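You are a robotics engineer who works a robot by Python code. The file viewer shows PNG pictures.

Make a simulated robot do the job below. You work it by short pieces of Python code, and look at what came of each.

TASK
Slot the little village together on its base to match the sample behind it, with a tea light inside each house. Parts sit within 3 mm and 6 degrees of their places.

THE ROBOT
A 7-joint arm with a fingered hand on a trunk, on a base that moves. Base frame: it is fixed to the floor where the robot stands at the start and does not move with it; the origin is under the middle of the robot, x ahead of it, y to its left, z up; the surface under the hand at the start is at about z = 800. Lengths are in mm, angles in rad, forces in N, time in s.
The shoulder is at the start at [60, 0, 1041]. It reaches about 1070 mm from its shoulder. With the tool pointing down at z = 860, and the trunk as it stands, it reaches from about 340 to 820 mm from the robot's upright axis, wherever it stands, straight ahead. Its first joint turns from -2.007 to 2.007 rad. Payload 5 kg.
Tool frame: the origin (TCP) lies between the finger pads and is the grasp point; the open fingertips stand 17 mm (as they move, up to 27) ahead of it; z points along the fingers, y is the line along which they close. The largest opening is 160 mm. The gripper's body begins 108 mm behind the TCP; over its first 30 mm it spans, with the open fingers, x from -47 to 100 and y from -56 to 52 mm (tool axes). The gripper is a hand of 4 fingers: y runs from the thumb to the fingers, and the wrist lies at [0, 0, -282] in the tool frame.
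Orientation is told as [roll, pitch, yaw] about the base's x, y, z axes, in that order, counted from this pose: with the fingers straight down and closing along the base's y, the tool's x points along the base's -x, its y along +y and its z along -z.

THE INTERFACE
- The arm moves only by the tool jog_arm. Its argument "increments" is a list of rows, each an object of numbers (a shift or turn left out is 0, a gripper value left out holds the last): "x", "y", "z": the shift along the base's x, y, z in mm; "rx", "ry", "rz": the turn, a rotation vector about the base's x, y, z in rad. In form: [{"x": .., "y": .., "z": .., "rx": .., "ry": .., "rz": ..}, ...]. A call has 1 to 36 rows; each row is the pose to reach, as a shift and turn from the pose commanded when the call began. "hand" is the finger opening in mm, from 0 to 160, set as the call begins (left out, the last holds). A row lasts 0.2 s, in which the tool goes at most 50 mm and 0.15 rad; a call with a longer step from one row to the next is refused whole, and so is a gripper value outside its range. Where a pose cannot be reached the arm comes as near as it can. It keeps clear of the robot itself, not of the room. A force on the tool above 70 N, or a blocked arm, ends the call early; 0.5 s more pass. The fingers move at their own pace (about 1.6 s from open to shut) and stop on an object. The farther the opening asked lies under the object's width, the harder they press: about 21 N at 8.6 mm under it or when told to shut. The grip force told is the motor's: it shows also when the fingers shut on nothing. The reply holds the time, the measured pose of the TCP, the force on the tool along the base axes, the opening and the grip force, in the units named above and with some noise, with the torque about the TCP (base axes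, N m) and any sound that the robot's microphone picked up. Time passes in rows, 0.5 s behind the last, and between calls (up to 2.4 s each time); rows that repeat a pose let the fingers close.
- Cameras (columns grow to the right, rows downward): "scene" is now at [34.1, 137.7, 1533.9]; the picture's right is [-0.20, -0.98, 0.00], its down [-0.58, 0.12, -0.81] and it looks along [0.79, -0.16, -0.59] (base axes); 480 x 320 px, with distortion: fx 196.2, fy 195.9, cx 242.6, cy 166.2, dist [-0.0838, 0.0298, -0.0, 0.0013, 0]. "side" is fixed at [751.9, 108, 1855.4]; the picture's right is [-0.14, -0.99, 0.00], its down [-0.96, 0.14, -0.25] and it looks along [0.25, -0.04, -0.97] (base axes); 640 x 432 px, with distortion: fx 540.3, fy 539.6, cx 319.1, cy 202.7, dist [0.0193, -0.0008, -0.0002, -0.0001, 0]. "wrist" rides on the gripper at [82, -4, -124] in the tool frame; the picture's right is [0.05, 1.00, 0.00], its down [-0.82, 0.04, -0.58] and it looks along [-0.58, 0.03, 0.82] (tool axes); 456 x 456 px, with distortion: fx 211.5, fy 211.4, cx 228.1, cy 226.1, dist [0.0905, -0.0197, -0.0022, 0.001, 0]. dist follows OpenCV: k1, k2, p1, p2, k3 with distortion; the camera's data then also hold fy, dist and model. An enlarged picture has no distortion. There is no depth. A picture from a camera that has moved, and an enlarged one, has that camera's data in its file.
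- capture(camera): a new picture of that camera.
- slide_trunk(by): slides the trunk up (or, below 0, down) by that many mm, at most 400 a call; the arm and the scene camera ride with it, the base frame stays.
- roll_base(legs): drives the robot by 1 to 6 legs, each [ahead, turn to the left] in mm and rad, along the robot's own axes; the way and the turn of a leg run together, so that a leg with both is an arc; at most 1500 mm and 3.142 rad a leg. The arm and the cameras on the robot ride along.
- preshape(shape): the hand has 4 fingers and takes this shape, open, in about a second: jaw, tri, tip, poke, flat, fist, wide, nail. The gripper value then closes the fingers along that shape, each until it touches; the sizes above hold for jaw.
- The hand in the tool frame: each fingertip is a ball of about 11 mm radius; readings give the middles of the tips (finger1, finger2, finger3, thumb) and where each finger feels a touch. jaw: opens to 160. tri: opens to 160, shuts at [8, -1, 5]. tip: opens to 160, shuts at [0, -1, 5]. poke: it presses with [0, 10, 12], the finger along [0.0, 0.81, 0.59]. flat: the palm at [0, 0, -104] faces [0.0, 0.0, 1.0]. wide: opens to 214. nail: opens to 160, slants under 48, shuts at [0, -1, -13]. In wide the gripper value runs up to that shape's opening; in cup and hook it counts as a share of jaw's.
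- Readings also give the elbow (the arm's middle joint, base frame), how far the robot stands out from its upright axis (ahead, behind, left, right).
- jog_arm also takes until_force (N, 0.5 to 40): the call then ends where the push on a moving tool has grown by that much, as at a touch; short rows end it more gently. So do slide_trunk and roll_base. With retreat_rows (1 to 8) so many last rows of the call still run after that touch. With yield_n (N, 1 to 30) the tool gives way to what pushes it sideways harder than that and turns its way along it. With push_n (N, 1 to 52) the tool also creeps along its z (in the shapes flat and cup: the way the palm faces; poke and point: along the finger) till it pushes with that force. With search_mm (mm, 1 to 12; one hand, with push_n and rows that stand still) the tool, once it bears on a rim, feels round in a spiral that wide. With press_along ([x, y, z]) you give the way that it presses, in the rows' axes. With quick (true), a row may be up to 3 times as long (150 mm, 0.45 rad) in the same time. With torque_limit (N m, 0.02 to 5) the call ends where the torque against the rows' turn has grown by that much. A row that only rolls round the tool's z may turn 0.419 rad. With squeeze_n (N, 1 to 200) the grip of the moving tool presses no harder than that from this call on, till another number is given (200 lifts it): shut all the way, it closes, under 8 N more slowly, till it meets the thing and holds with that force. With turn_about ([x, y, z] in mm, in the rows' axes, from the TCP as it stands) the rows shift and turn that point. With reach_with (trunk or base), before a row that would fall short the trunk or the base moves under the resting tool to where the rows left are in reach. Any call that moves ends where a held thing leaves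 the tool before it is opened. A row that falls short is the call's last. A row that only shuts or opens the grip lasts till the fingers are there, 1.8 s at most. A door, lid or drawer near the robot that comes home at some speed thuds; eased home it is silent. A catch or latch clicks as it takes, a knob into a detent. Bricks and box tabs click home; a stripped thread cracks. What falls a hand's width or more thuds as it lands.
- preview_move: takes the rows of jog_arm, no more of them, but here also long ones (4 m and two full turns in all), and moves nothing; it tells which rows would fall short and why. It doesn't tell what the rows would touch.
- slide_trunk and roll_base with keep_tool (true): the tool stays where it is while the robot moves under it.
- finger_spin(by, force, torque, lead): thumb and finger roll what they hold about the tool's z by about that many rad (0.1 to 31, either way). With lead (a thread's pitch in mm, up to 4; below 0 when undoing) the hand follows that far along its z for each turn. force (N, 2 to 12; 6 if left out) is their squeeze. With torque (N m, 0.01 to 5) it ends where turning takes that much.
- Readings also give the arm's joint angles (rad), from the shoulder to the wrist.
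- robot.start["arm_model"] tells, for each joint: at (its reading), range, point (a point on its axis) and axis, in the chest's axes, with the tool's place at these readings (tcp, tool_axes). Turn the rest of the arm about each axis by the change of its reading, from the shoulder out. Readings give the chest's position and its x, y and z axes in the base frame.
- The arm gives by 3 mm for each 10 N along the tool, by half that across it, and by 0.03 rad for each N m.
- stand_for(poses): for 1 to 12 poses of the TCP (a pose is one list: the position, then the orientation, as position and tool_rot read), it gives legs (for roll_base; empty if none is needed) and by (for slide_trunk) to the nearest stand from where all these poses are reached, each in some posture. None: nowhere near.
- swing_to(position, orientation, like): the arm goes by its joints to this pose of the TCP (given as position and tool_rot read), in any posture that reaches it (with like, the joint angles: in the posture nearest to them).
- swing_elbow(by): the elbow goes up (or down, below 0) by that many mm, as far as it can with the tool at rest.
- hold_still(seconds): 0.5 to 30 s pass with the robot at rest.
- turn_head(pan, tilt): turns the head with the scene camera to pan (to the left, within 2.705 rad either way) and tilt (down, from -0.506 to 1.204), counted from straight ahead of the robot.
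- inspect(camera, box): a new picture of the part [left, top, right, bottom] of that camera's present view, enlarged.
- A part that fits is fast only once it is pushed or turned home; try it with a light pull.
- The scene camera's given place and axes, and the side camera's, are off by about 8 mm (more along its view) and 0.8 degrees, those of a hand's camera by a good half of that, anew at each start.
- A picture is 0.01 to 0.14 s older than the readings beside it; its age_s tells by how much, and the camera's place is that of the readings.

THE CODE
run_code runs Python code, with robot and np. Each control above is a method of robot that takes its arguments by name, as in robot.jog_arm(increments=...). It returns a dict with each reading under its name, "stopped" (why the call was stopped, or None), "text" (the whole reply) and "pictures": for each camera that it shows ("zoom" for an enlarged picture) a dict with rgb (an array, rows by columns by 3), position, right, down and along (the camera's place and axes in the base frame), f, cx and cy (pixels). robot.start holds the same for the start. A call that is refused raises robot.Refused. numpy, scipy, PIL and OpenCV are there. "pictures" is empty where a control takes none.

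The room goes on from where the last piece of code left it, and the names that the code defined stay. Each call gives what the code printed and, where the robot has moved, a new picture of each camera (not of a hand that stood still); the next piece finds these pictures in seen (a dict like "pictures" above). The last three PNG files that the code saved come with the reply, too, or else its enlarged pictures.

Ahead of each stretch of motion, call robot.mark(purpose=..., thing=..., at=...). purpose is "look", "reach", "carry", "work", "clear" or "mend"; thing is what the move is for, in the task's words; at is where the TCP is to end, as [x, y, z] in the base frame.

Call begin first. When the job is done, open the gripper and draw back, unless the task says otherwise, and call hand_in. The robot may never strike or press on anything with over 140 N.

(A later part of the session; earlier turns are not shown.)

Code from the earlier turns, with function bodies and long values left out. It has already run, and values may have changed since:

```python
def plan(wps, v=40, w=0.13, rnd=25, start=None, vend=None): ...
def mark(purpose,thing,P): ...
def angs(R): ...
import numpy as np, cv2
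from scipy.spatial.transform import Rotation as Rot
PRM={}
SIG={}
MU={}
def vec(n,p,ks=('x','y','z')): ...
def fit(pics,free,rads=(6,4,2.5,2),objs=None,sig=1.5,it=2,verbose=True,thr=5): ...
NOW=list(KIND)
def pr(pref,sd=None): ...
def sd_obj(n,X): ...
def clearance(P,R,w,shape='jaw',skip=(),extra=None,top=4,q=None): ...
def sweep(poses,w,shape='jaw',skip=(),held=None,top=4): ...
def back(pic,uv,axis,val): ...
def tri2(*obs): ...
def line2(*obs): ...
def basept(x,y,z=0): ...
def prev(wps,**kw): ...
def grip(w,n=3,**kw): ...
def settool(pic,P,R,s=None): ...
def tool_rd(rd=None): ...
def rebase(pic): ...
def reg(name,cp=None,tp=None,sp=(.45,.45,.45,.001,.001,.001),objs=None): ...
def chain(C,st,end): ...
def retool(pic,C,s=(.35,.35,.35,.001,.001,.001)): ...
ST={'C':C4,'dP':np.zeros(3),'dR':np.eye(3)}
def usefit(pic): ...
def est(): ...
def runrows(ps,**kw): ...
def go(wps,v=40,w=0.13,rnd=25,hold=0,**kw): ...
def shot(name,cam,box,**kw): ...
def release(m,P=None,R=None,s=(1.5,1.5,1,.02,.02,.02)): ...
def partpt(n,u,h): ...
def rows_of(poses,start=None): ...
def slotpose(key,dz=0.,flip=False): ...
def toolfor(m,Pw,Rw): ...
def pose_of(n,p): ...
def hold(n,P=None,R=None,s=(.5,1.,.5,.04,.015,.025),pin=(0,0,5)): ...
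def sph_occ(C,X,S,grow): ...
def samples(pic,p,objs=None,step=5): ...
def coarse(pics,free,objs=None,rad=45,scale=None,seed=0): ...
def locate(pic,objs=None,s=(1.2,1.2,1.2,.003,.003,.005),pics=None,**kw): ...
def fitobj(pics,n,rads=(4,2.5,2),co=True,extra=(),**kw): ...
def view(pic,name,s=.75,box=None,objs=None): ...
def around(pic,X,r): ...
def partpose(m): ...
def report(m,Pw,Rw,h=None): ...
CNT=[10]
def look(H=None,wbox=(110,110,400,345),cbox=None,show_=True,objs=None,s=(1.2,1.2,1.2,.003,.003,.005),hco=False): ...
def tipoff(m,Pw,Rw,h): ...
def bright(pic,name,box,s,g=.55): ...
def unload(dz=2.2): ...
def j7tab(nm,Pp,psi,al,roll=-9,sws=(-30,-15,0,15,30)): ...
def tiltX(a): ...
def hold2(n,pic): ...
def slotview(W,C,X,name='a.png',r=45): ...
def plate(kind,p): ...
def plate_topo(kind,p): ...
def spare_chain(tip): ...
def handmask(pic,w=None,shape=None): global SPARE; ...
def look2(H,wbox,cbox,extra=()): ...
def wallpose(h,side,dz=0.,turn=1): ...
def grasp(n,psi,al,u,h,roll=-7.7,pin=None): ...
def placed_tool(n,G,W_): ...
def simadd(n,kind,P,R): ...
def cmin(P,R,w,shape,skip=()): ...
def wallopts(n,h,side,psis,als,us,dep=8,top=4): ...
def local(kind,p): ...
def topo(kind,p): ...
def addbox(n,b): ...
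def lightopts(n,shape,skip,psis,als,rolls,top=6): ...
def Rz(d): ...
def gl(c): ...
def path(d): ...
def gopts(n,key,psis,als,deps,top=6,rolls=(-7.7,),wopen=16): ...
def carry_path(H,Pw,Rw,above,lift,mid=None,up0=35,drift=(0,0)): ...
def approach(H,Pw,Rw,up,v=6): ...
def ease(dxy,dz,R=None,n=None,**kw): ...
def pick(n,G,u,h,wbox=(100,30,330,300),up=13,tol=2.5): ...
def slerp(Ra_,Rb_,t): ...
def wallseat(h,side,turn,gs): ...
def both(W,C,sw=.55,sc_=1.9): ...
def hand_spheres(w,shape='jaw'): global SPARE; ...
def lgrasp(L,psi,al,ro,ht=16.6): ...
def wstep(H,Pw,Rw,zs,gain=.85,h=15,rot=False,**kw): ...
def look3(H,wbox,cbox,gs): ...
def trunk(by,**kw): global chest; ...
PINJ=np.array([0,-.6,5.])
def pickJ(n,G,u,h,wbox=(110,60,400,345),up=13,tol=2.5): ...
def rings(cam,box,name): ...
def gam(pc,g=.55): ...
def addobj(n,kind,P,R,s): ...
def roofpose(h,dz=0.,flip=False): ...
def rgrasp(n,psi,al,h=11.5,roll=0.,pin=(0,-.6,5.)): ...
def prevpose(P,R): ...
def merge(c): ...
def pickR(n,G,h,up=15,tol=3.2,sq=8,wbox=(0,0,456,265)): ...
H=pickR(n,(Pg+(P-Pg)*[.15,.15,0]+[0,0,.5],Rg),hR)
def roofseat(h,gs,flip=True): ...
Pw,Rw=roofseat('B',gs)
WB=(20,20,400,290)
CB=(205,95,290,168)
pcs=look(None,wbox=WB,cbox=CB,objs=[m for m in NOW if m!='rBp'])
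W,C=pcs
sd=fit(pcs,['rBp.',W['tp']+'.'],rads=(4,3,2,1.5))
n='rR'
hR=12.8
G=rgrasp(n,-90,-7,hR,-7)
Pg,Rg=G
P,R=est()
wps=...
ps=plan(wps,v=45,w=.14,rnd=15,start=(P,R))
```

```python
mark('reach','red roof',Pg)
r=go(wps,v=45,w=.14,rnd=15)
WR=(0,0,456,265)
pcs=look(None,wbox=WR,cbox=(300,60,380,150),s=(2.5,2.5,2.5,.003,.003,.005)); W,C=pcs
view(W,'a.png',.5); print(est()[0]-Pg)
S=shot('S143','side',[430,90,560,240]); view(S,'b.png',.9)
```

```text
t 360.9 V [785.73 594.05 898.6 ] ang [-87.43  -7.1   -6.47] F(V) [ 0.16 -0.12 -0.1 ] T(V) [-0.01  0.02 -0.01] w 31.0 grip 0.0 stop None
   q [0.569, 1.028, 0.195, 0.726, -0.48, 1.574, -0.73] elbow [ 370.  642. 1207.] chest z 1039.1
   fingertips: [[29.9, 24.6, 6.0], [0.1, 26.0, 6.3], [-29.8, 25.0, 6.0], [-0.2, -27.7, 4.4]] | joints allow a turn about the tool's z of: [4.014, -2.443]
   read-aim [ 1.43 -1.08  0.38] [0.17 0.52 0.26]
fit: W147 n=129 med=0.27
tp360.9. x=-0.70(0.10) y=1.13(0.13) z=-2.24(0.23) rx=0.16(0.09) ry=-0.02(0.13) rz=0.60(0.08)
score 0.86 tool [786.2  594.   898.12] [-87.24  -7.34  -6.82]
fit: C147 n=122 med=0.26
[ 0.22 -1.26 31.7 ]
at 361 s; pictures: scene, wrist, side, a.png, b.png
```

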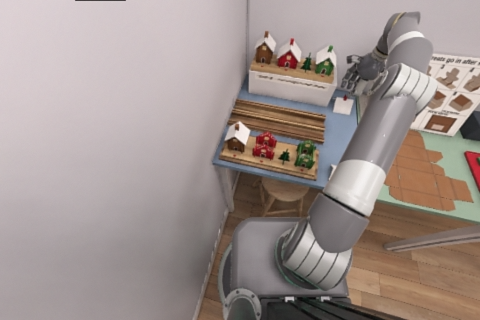

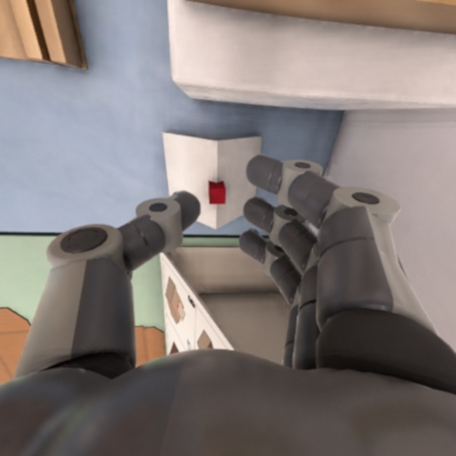

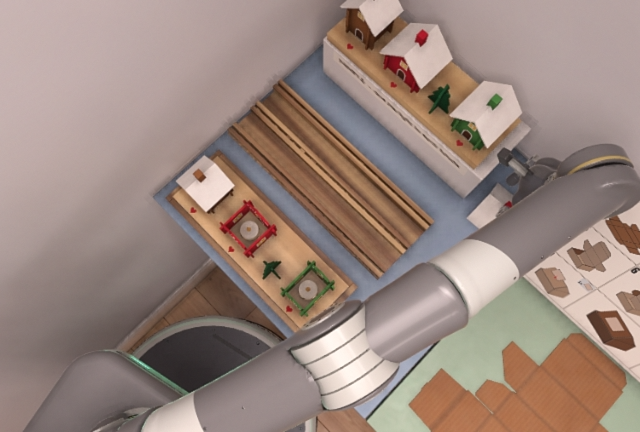

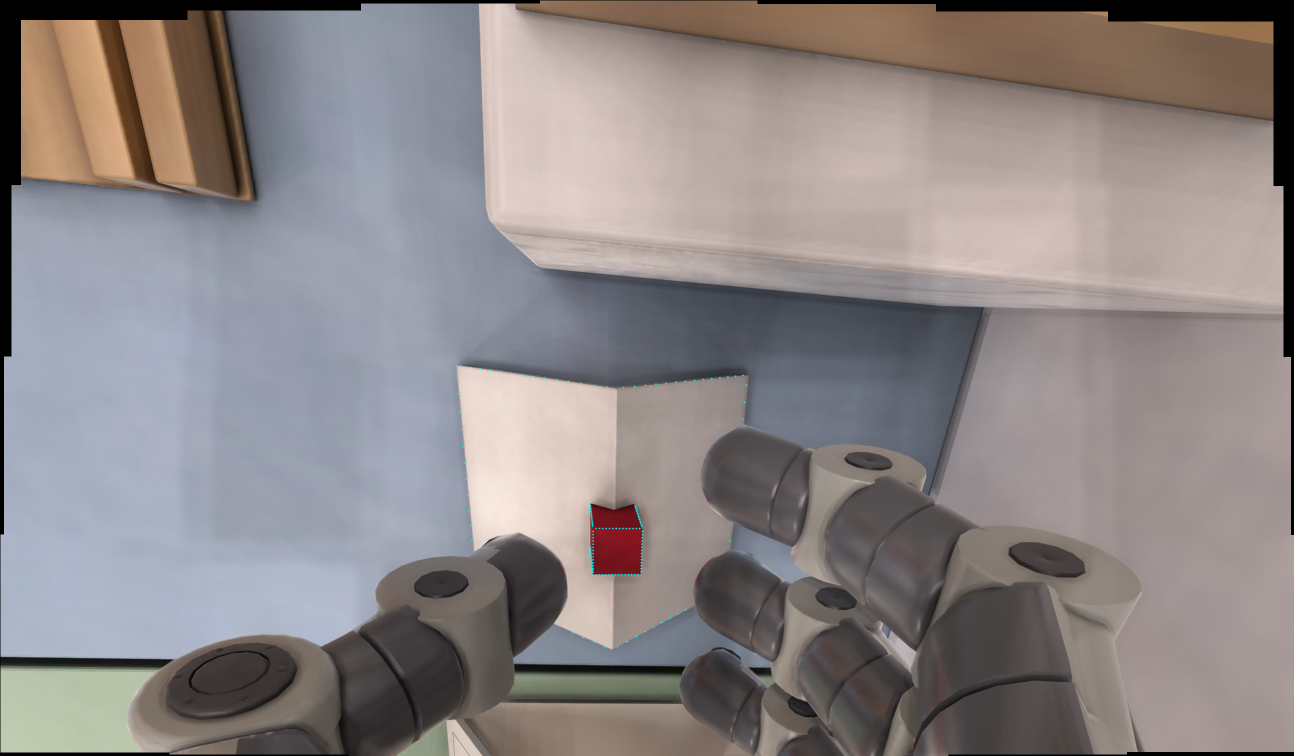

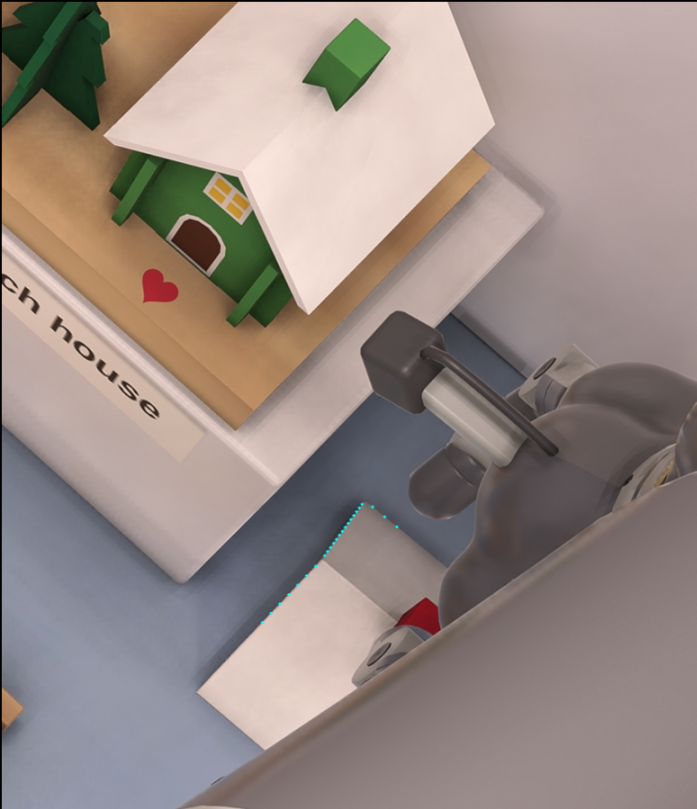

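```python
def pickR(n,G,h,up=15,tol=3.2,sq=8,wbox=(0,0,456,265),pin=PINJ):
    Pg,Rg=G
    r=go([(Pg+[0,0,up],Rg),(Pg,Rg)],v=12,rnd=4)
    pcs=look(None,wbox=wbox); P,R=est(); e=P+R@pin-(vec(n,PRM)+[0,0,h]); print('pinch error',e)
    assert np.abs(e).max()<tol and not r['stopped'] and np.linalg.norm(r['ft_force'])<3
    r=runrows([(P-e*[.8,.8,.7],R)]*4,hand=0,squeeze_n=sq)
    CNT[0]+=1; W=shot('W%d'%CNT[0],'wrist',list(wbox))
    for k_,v in zip(('x','y','z','rx','ry','rz'),np.r_[ST['dP'],Rot.from_matrix(ST['dR']).as_euler('xyz')]): PRM[W['tp']+'.'+k_]=MU[W['tp']+'.'+k_]=float(v)
    H=hold(n,s=(1.2,1.5,1.2,.03,.02,.03)); W['objs']=list(NOW); fitobj([W],H); view(W,'a.png',0.5); P,R=est(); print(P-Pg, partpose(H)[0]-vec(n,PRM))
    return H
PINR=np.array([0,.6,5.])
G=rgrasp(n,-90,-7,hR,-7,pin=PINR); Pg,Rg=G; P,R=est()
Rg=slerp(R,Rg,.0); Pg=vec(n,PRM)+[0,0,hR]-Rg@PINR
H=pickR(n,(Pg+(P-Pg)*[.15,.15,0]+[0,0,.5],Rg),hR,sq=5.5,pin=PINR)
```

```text
t 362.3 V [785.06 595.67 867.8 ] ang [-87.43  -7.22  -6.59] F(V) [ 0.46  0.28 -0.3 ] T(V) [-0.    0.01  0.  ] w 31.0 grip 0.0 stop None
   q [0.578, 1.04, 0.202, 0.785, -0.45, 1.482, -0.696] elbow [ 372.  638. 1203.] chest z 1039.1
   fingertips: [[29.9, 24.6, 6.0], [0.1, 26.0, 6.3], [-29.8, 25.0, 6.0], [-0.2, -27.7, 4.4]] | joints allow a turn about the tool's z of: [4.014, -2.443]
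   read-aim [ 0.7  -0.26  0.94] [-0.07  0.2  -0.23]
fit: W148 n=143 med=0.21
tp362.3. x=0.05(0.04) y=0.82(0.07) z=-1.82(0.16) rx=0.08(0.08) ry=0.15(0.07) rz=0.59(0.07)
score 0.84 tool [785.77 594.7  867.2 ] [-87.28  -7.26  -6.65]
pinch error [ 0.94 -0.5   0.91]
t 363.6 V [784.51 595.09 867.7 ] ang [-87.43  -7.1   -6.59] F(V) [ 0.6  0.3 -1. ] T(V) [-0.05 -0.03 -0.02] w 8.6 grip 0.0 stop None
   q [0.578, 1.037, 0.202, 0.796, -0.449, 1.475, -0.693] elbow [ 371.  639. 1204.] chest z 1039.1
   mean force: [-0.2, 0.34, 0.12] | fingertips: [[29.5, 11.5, 6.3], [-0.1, 16.4, 6.7], [-30.3, 11.2, 6.2], [0.0, -19.1, 4.0]] | touch: [-, [0.7, 7.3, 5.3], -, [0.3, -7.2, 6.2]] | joints allow a turn about the tool's z of: [4.014, -2.443]
   read-aim [-0.33 -0.3   0.04] [-0.09  0.12 -0.19]
fit: W149 n=83 med=0.10
score 0.86 rRh. x=0.31(0.11) y=-0.08(0.07) z=0.10(0.18) rx=-0.01(0.10) ry=0.07(0.11) rz=-0.02(0.08)
[-0.01  0.09 -0.22] [-0.08  0.34 -0.07]
at 364 s; pictures: scene, wrist, side, a.png
```

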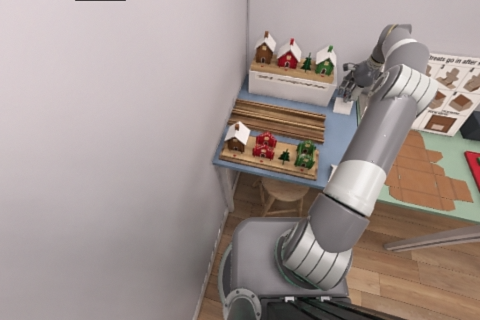

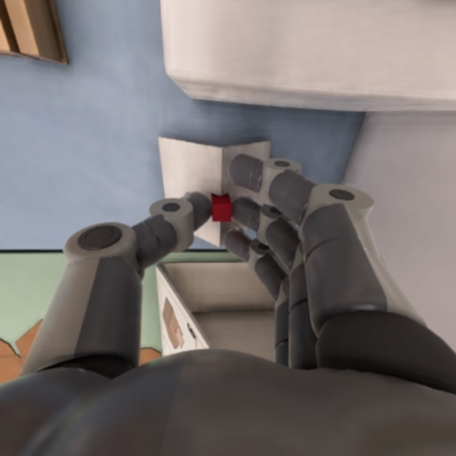

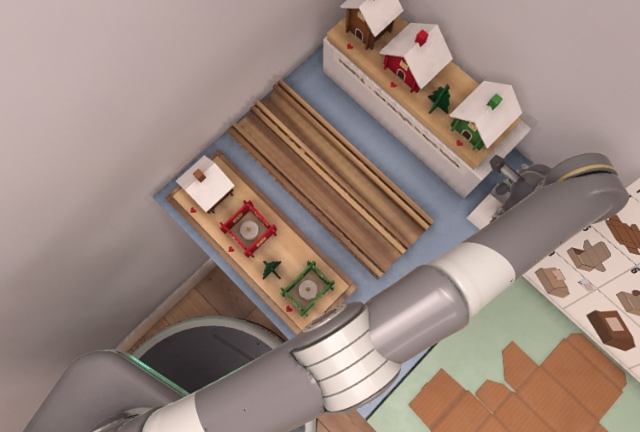

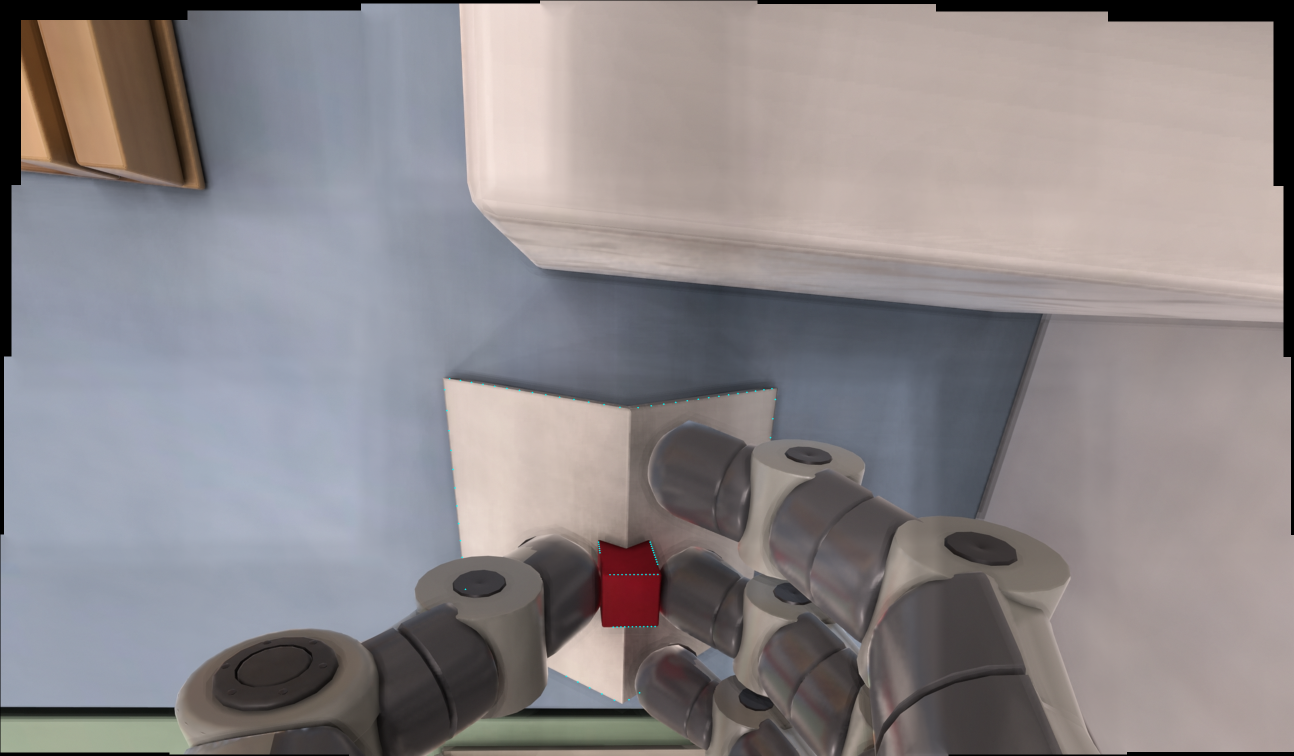

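```python
r=robot.capture(camera='wrist'); print({k_:v for k_,v in r.items() if k_ not in('pictures',)})
```

```text
{'stopped': None, 'text': 'taken', 'taken': ''}
at 364 s; pictures: none, as the robot has not moved
```

```python
gs=('gR1p','gR2p'); Pw,Rw=roofseat('R',gs); Pw=Pw+[0,0,.5]; print(Pw)
P,R=est()
Pt,Rt=toolfor(H,Pw+[0,0,18],Rw); print(Pt,angs(Rt))
st0=(P+[0,0,6],R)
wps=[(P+[-8,-2,32],R),(np.r_[P[0]-115,P[1]+2,935],R),(np.r_[545,745,992],slerp(R,Rt,.5)),(np.r_[Pt[0]+55,Pt[1]-35,1003],slerp(R,Rt,.95)),(Pt+[8,-5,44],Rt),(Pt+[0,0,22],Rt),(Pt,Rt)]
ps=plan(wps,v=36,w=.12,rnd=14,start=st0)
print(len(ps)); print(merge(sweep(ps[0:],12,'jaw',skip=(),held=H,top=30)), sweep(ps[3:],12,'jaw',skip=(),held=H,top=8))
prev(wps+[(Pt-[0,0,20],Rt)])
```

```text
gable peaks vs place [ 0.09 -0.4  -4.7 ]
[406.9  915.78 913.61]
[407.96 914.85 949.61] [ 0.48 -7.22 -6.68]
21
[(15.9, 'gR1p', 'extra', 20), (16.0, 'gR2p', 'extra', 20), (17.4, 'table', 'extra', 0), (18.0, 'wR1p', 'extra', 20)] [(15.9, 'gR1p', 'extra', 17), (16.0, 'gR2p', 'extra', 17), (18.0, 'wR1p', 'extra', 17), (18.5, 'rBp', 'extra', 16), (19.0, 'wR2p', 'extra', 17), (23.8, 'tAp', 'extra', 17), (26.1, 'gB2p', 'extra', 17), (26.3, 'gB1p', 'extra', 17)]
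every row is in reach
at 364 s; pictures: scene, wrist, side
```

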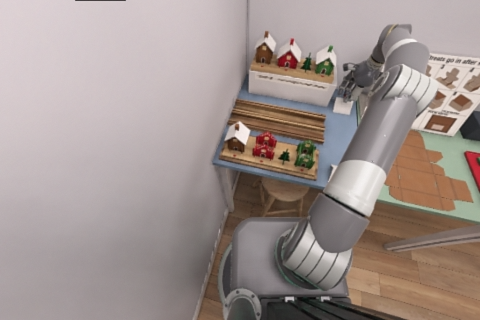

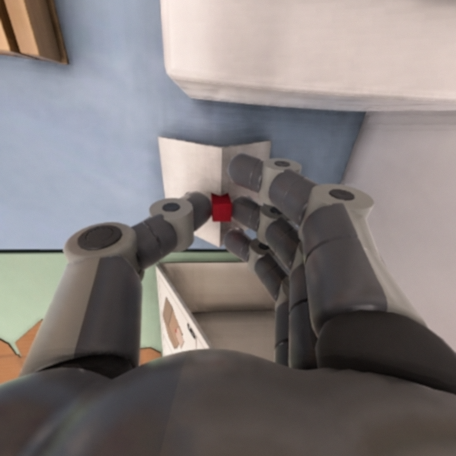

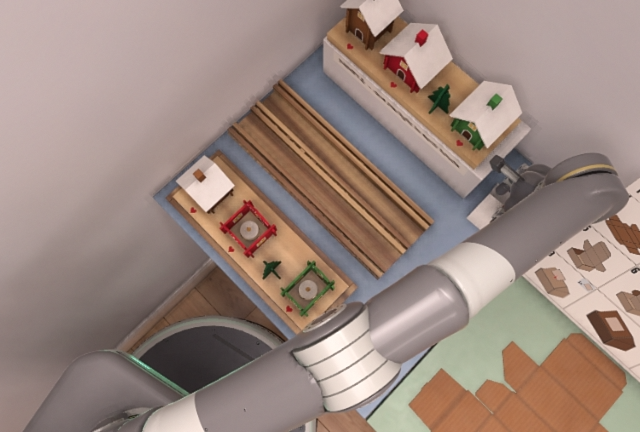

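```python
mark('carry','red roof',toolfor(H,Pw,Rw)[0])
r=runrows([(P,R),(P,R),(P+[0,0,2],R),st0])
CNT[0]+=1; W=shot('W%d'%CNT[0],'wrist',[120,100,330,265])
for k_,v in zip(('x','y','z','rx','ry','rz'),np.r_[ST['dP'],Rot.from_matrix(ST['dR']).as_euler('xyz')]): PRM[W['tp']+'.'+k_]=MU[W['tp']+'.'+k_]=float(v)
fitobj([W],H); view(W,'a.png',.7)
```

```text
t 364.9 V [784.44 595.51 873.2 ] ang [-87.43  -7.22  -6.59] F(V) [ 0.6  0.3 -0.1] T(V) [0.02 0.01 0.03] w 6.6 grip 5.5 stop None
   q [0.576, 1.033, 0.201, 0.787, -0.452, 1.489, -0.7] elbow [ 367.  640. 1207.] chest z 1039.1
   fingertips: [[29.9, 7.8, 4.3], [-0.4, 16.9, 5.9], [-29.9, 7.7, 4.5], [-1.0, -17.9, 3.5]] | touch: [-, [0.6, 8.7, 5.3], -, [-0.3, -5.8, 5.2]] | joints allow a turn about the tool's z of: [4.014, -2.443]
   read-aim [ 0.11  0.26 -0.02] [-0.02  0.06 -0.11]
fit: W150 n=78 med=0.13
score 0.88 rRh. x=0.28(0.14) y=1.36(0.09) z=-0.55(0.25) rx=2.09(0.12) ry=0.67(0.13) rz=0.61(0.08)
at 365 s; pictures: scene, wrist, side, a.png
```

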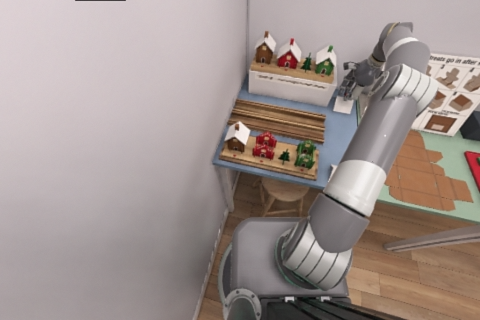

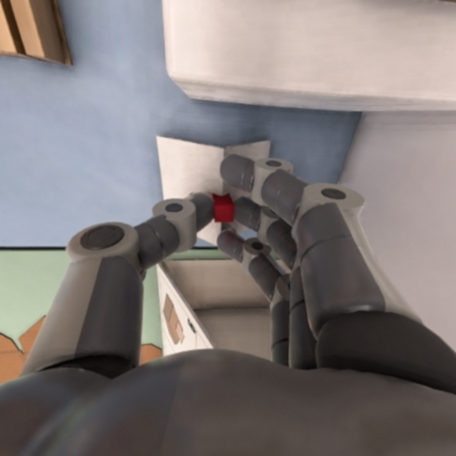

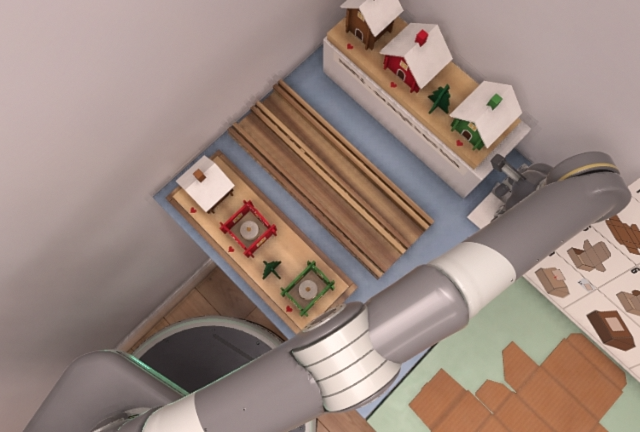

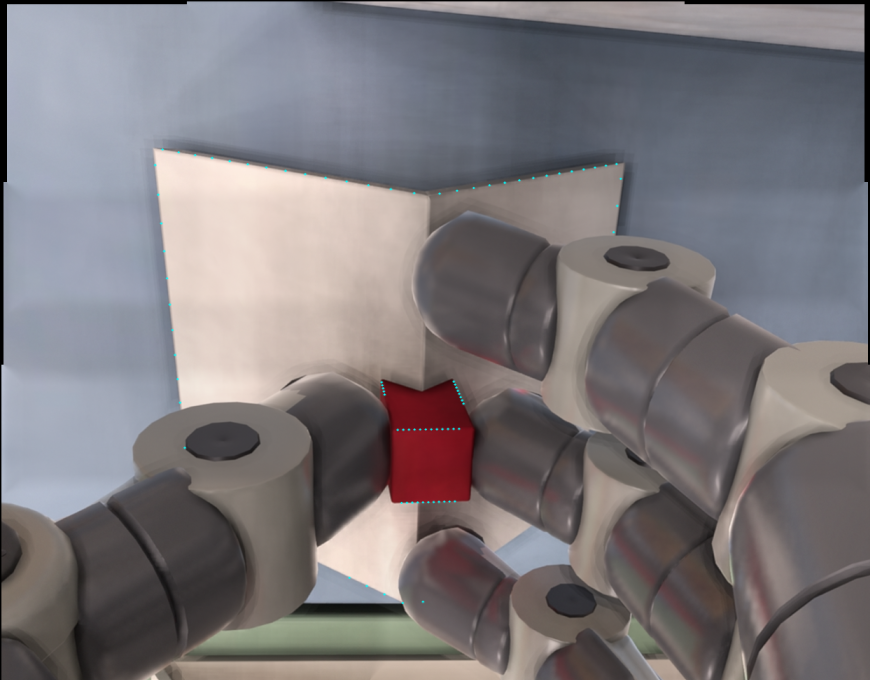

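```python
Pt,Rt=toolfor(H,Pw+[0,0,18],Rw); print(Pt,angs(Rt))
wps=[(P+[-8,-2,32],R),(np.r_[P[0]-115,P[1]+2,935],R),(np.r_[545,745,992],slerp(R,Rt,.5)),(np.r_[Pt[0]+55,Pt[1]-35,1003],slerp(R,Rt,.95)),(Pt+[8,-6,44],Rt),(Pt+[0,-1,22],Rt),(Pt+[0,-1,0],Rt)]
ps=plan(wps,v=36,w=.12,rnd=14,start=est())
c=sweep(ps[3:],12,'jaw',skip=(),held=H,top=4); print(c); assert c[0][0]>12
r=runrows(ps)
for k_ in ('x','y','z','rx','ry','rz'): SIG[H+'.'+k_]=dict(x=1,y=1.5,z=1,rx=.05,ry=.04,rz=.03)[k_]
WB=(20,20,400,290); CB=(222,100,310,176)
W,C=look2(H,WB,CB); report(H,Pw,Rw,0); both(W,C,.42,1.7)
```

```text
[407.8  913.35 948.75] [ 1.01 -6.53 -8.83]
[(15.8, 'gR2p', 'extra', 17), (15.9, 'gR1p', 'extra', 17), (18.3, 'wR2p', 'extra', 17), (18.7, 'wR1p', 'extra', 17)]
t 369.4 V [405.29 913.07 946.8 ] ang [ 0.69 -6.65 -9.11] F(V) [-0.12 -0.66 -0.3 ] T(V) [ 0.02 -0.01  0.02] w 6.5 grip 6.0 stop None
   q [0.621, 0.134, 0.716, 2.093, -0.206, 1.183, -1.628] elbow [ 120.  740. 1420.] chest z 1041.4
   fingertips: [[29.9, 7.8, 4.3], [-0.4, 16.9, 5.9], [-29.9, 7.7, 4.5], [-1.0, -17.9, 3.5]] | touch: [-, [-0.2, 8.2, 5.0], -, [0.4, -6.0, 5.3]] | joints allow a turn about the tool's z of: [4.712, -2.094]
   read-aim [-2.34  0.79 -1.44] [ 0.29  0.08 -0.33]
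fit: W151 n=1151 med=0.43
tp369.4. x=-2.36(0.05) y=2.66(0.06) z=-4.02(0.05) rx=0.05(0.03) ry=0.30(0.03) rz=0.36(0.01)
score 0.59 tool [405.39 914.18 946.55] [ 0.81 -6.77 -9.03]
fit: C151 n=699 med=0.22
fit: W151 n=78 med=0.19 C151 n=66 med=0.24
score 0.00 rRh. x=0.29(0.10) y=1.22(0.09) z=-0.54(0.22) rx=1.27(0.11) ry=1.51(0.11) rz=0.50(0.08)
fit: W151 n=1198 med=0.39 C151 n=758 med=0.23
rRh. x=0.30(0.10) y=1.23(0.09) z=-0.54(0.22) rx=1.27(0.11) ry=1.50(0.11) rz=0.50(0.08)
offset at h=0.0 (part axes: across, along, up) [ 2.68 -0.96 15.79] angles (in-plane, tilt, yaw) [-1.03 -1.04 -0.11]
at 369 s; pictures: scene, wrist, side, a.png
```

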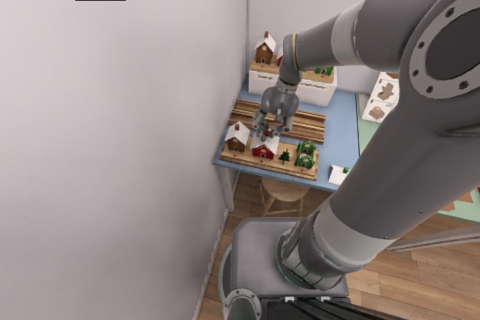

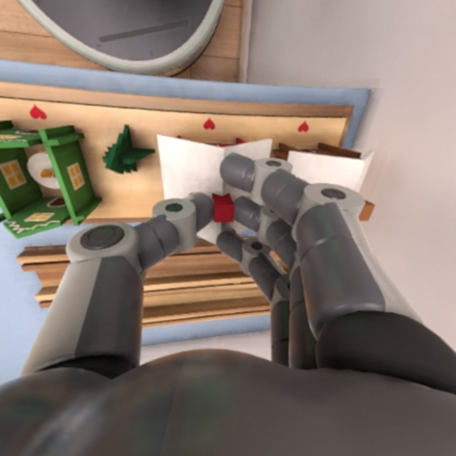

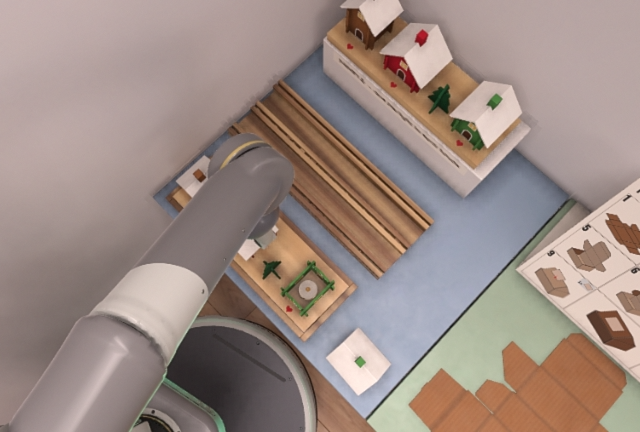

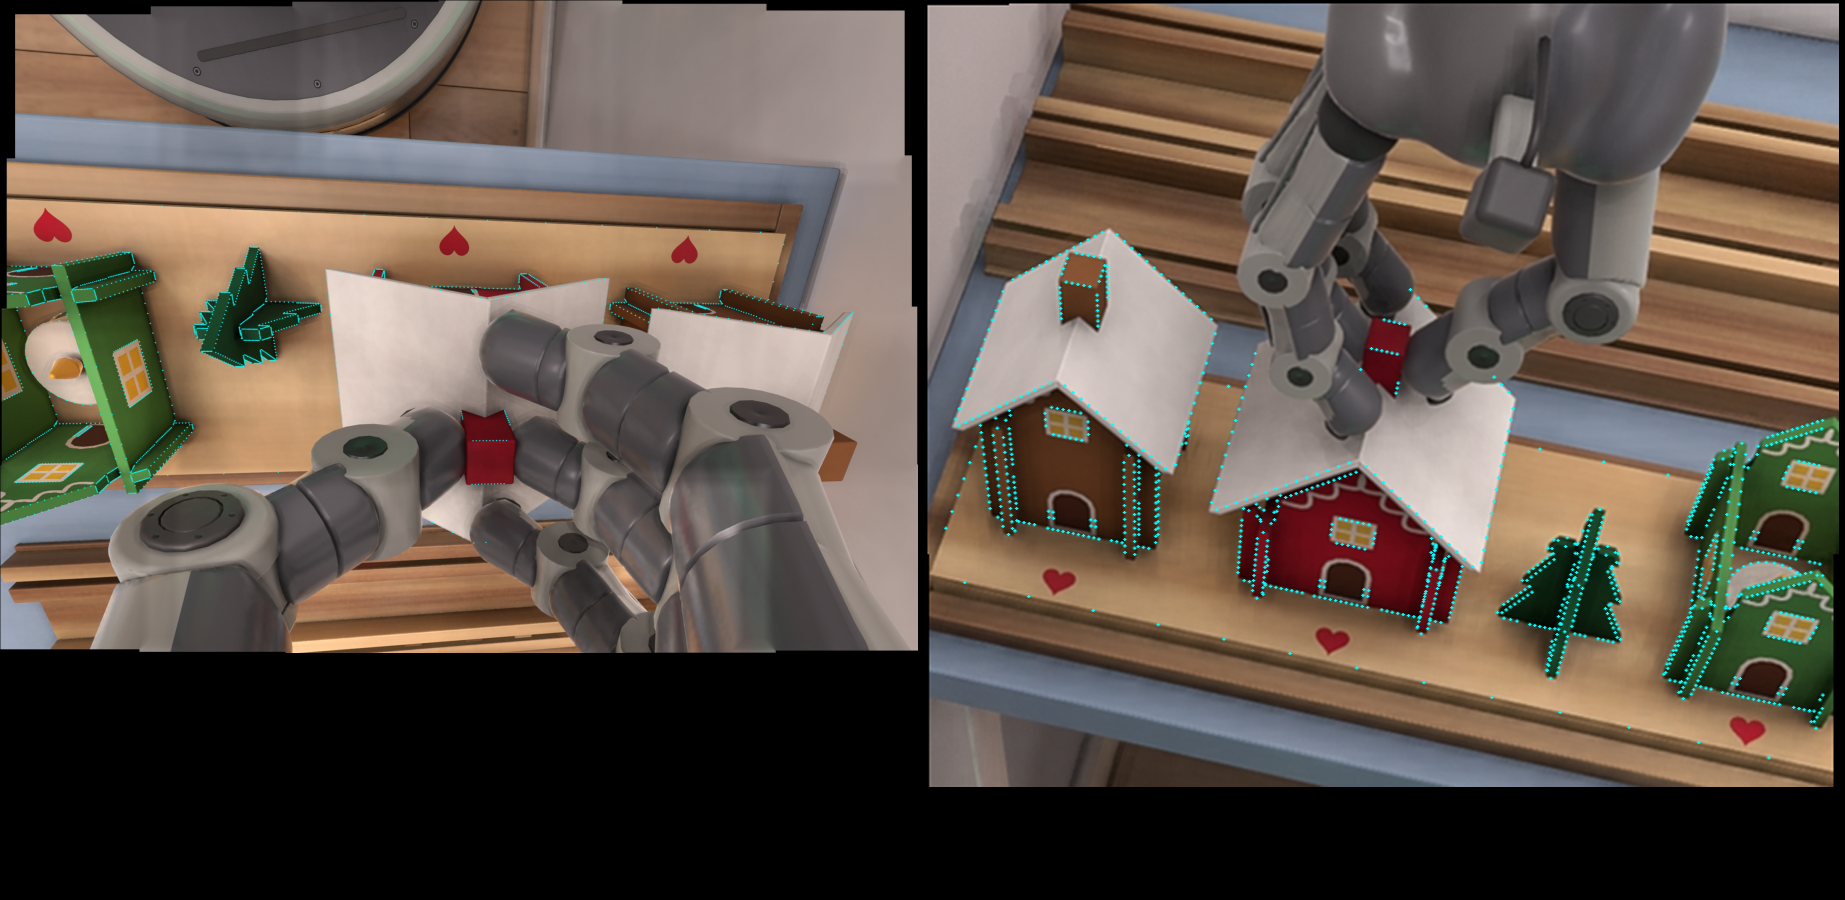

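```python
r=wstep(H,Pw,Rw,(11,7,4.5,4),gain=.6,h=0,rot=True)
W,C=look2(H,WB,CB); report(H,Pw,Rw,0); both(W,C,.42,1.7)
```

```text
t 370.9 V [408.8  912.09 936.6 ] ang [ 0.69 -5.44 -7.96] F(V) [ 0.82 -0.24 -0.5 ] T(V) [ 0.   -0.01  0.02] w 6.5 grip 5.5 stop None
   q [0.663, 0.148, 0.777, 2.105, -0.237, 1.14, -1.574] elbow [ 127.  736. 1419.] chest z 1039.0
   fingertips: [[29.9, 7.8, 4.3], [-0.4, 16.9, 5.9], [-29.9, 7.7, 4.5], [-1.0, -17.9, 3.5]] | touch: [-, [-0.7, 8.0, 4.7], -, [0.0, -6.0, 4.5]] | joints allow a turn about the tool's z of: [4.538, -2.094]
   read-aim [ 1.81 -1.29  2.39] [ 0.03 -0.33 -0.13]
fit: W152 n=1219 med=0.48
tp370.9. x=-1.02(0.04) y=2.53(0.06) z=-1.34(0.04) rx=0.01(0.02) ry=0.10(0.03) rz=0.24(0.01)
score 0.66 tool [408.16 913.68 937.5 ] [ 0.68 -5.53 -7.95]
fit: C152 n=686 med=0.23
fit: W152 n=77 med=0.15 C152 n=62 med=0.33
score 0.00 rRh. x=0.33(0.10) y=1.23(0.09) z=-0.78(0.18) rx=1.16(0.10) ry=1.61(0.11) rz=0.47(0.08)
fit: W152 n=1246 med=0.44 C152 n=743 med=0.23
rRh. x=0.33(0.10) y=1.24(0.09) z=-0.81(0.17) rx=1.17(0.10) ry=1.63(0.11) rz=0.48(0.08)
offset at h=0.0 (part axes: across, along, up) [-0.43 -0.12  6.95] angles (in-plane, tilt, yaw) [-0.07  0.08 -0.09]
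at 371 s; pictures: scene, wrist, side, a.png
```

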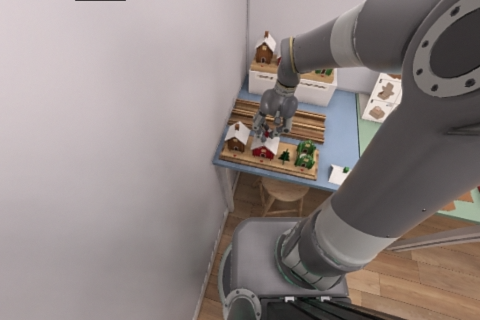

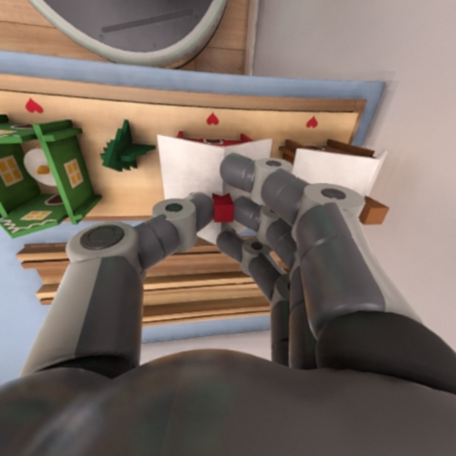

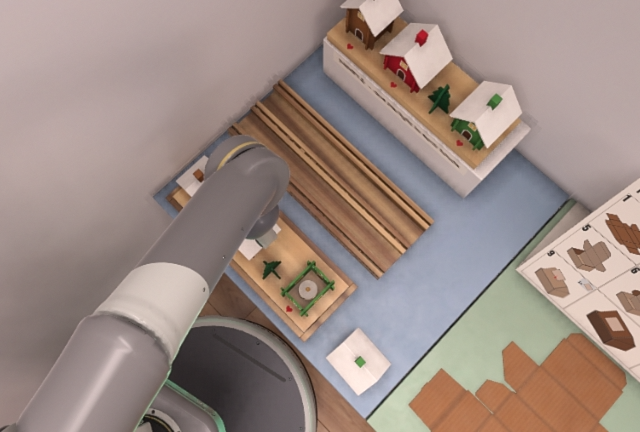

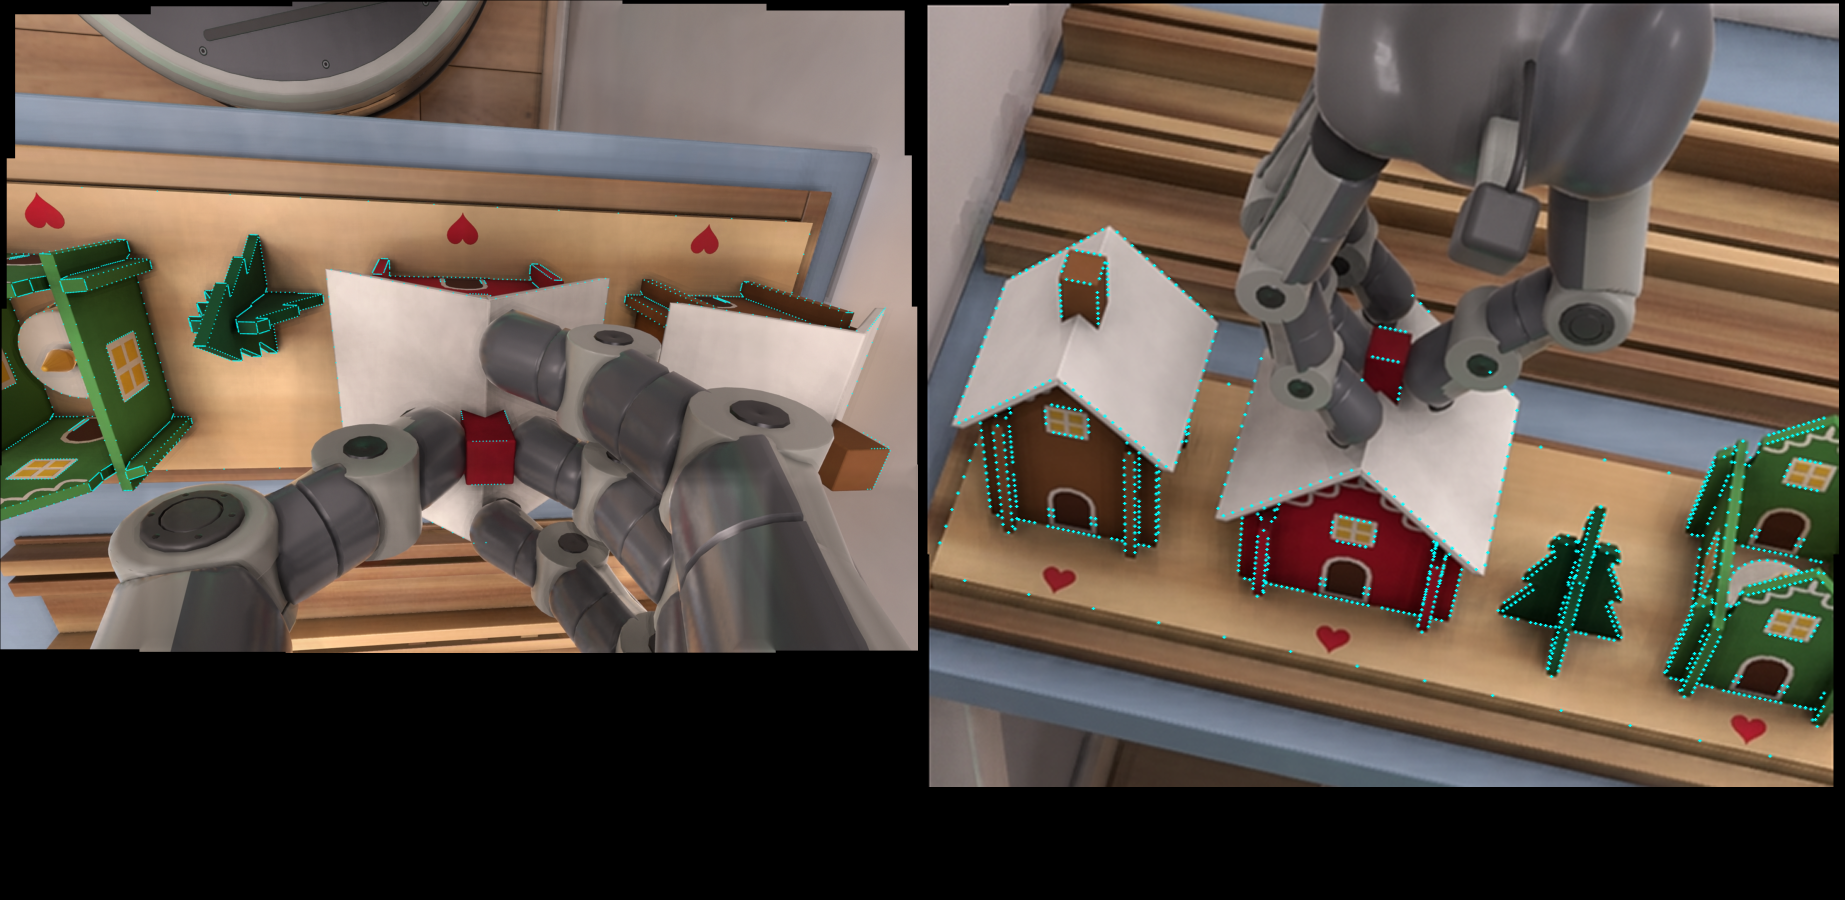

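```python
r=wstep(H,Pw,Rw,(3.2,1.5,.3,-.5),gain=1.,h=0,until_force=2.5)
W,C=look2(H,WB,CB); report(H,Pw,Rw,0); both(W,C,.42,1.7)
```

```text
t 372.3 V [407.85 912.66 930.5 ] ang [ 0.69 -5.44 -7.96] F(V) [-0.26  0.32  3.5 ] T(V) [ 0.01 -0.01  0.01] w 6.5 grip 6.0 stop None
   q [0.656, 0.162, 0.773, 2.115, -0.239, 1.114, -1.559] elbow [ 128.  736. 1416.] chest z 1039.1
   fingertips: [[29.9, 7.8, 4.3], [0.1, 16.1, 7.3], [-29.9, 7.7, 4.5], [-1.0, -17.9, 3.5]] | touch: [-, [0.2, 8.2, 5.1], -, [-0.6, -5.8, 4.7]] | joints allow a turn about the tool's z of: [4.538, -2.094]
   read-aim [ 0.35 -0.9   0.23] [ 0.07 -0.13 -0.01]
fit: W153 n=1149 med=0.45
tp372.3. x=-0.97(0.04) y=2.75(0.06) z=-1.63(0.05) rx=-0.01(0.03) ry=0.04(0.02) rz=0.25(0.01)
score 0.71 tool [407.77 913.78 929.75] [ 0.69 -5.47 -7.93]
fit: C153 n=668 med=0.22
fit: W153 n=76 med=0.22 C153 n=63 med=0.39
score 0.00 rRh. x=0.36(0.10) y=1.19(0.09) z=-1.02(0.18) rx=1.36(0.10) ry=1.83(0.12) rz=0.54(0.08)
fit: W153 n=1176 med=0.38 C153 n=722 med=0.23
rRh. x=0.36(0.10) y=1.19(0.09) z=-1.04(0.18) rx=1.36(0.10) ry=1.84(0.12) rz=0.55(0.08)
offset at h=0.0 (part axes: across, along, up) [-0.02 -0.08 -0.69] angles (in-plane, tilt, yaw) [ 0.16 -0.08 -0.08]
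at 372 s; pictures: scene, wrist, side, a.png
```

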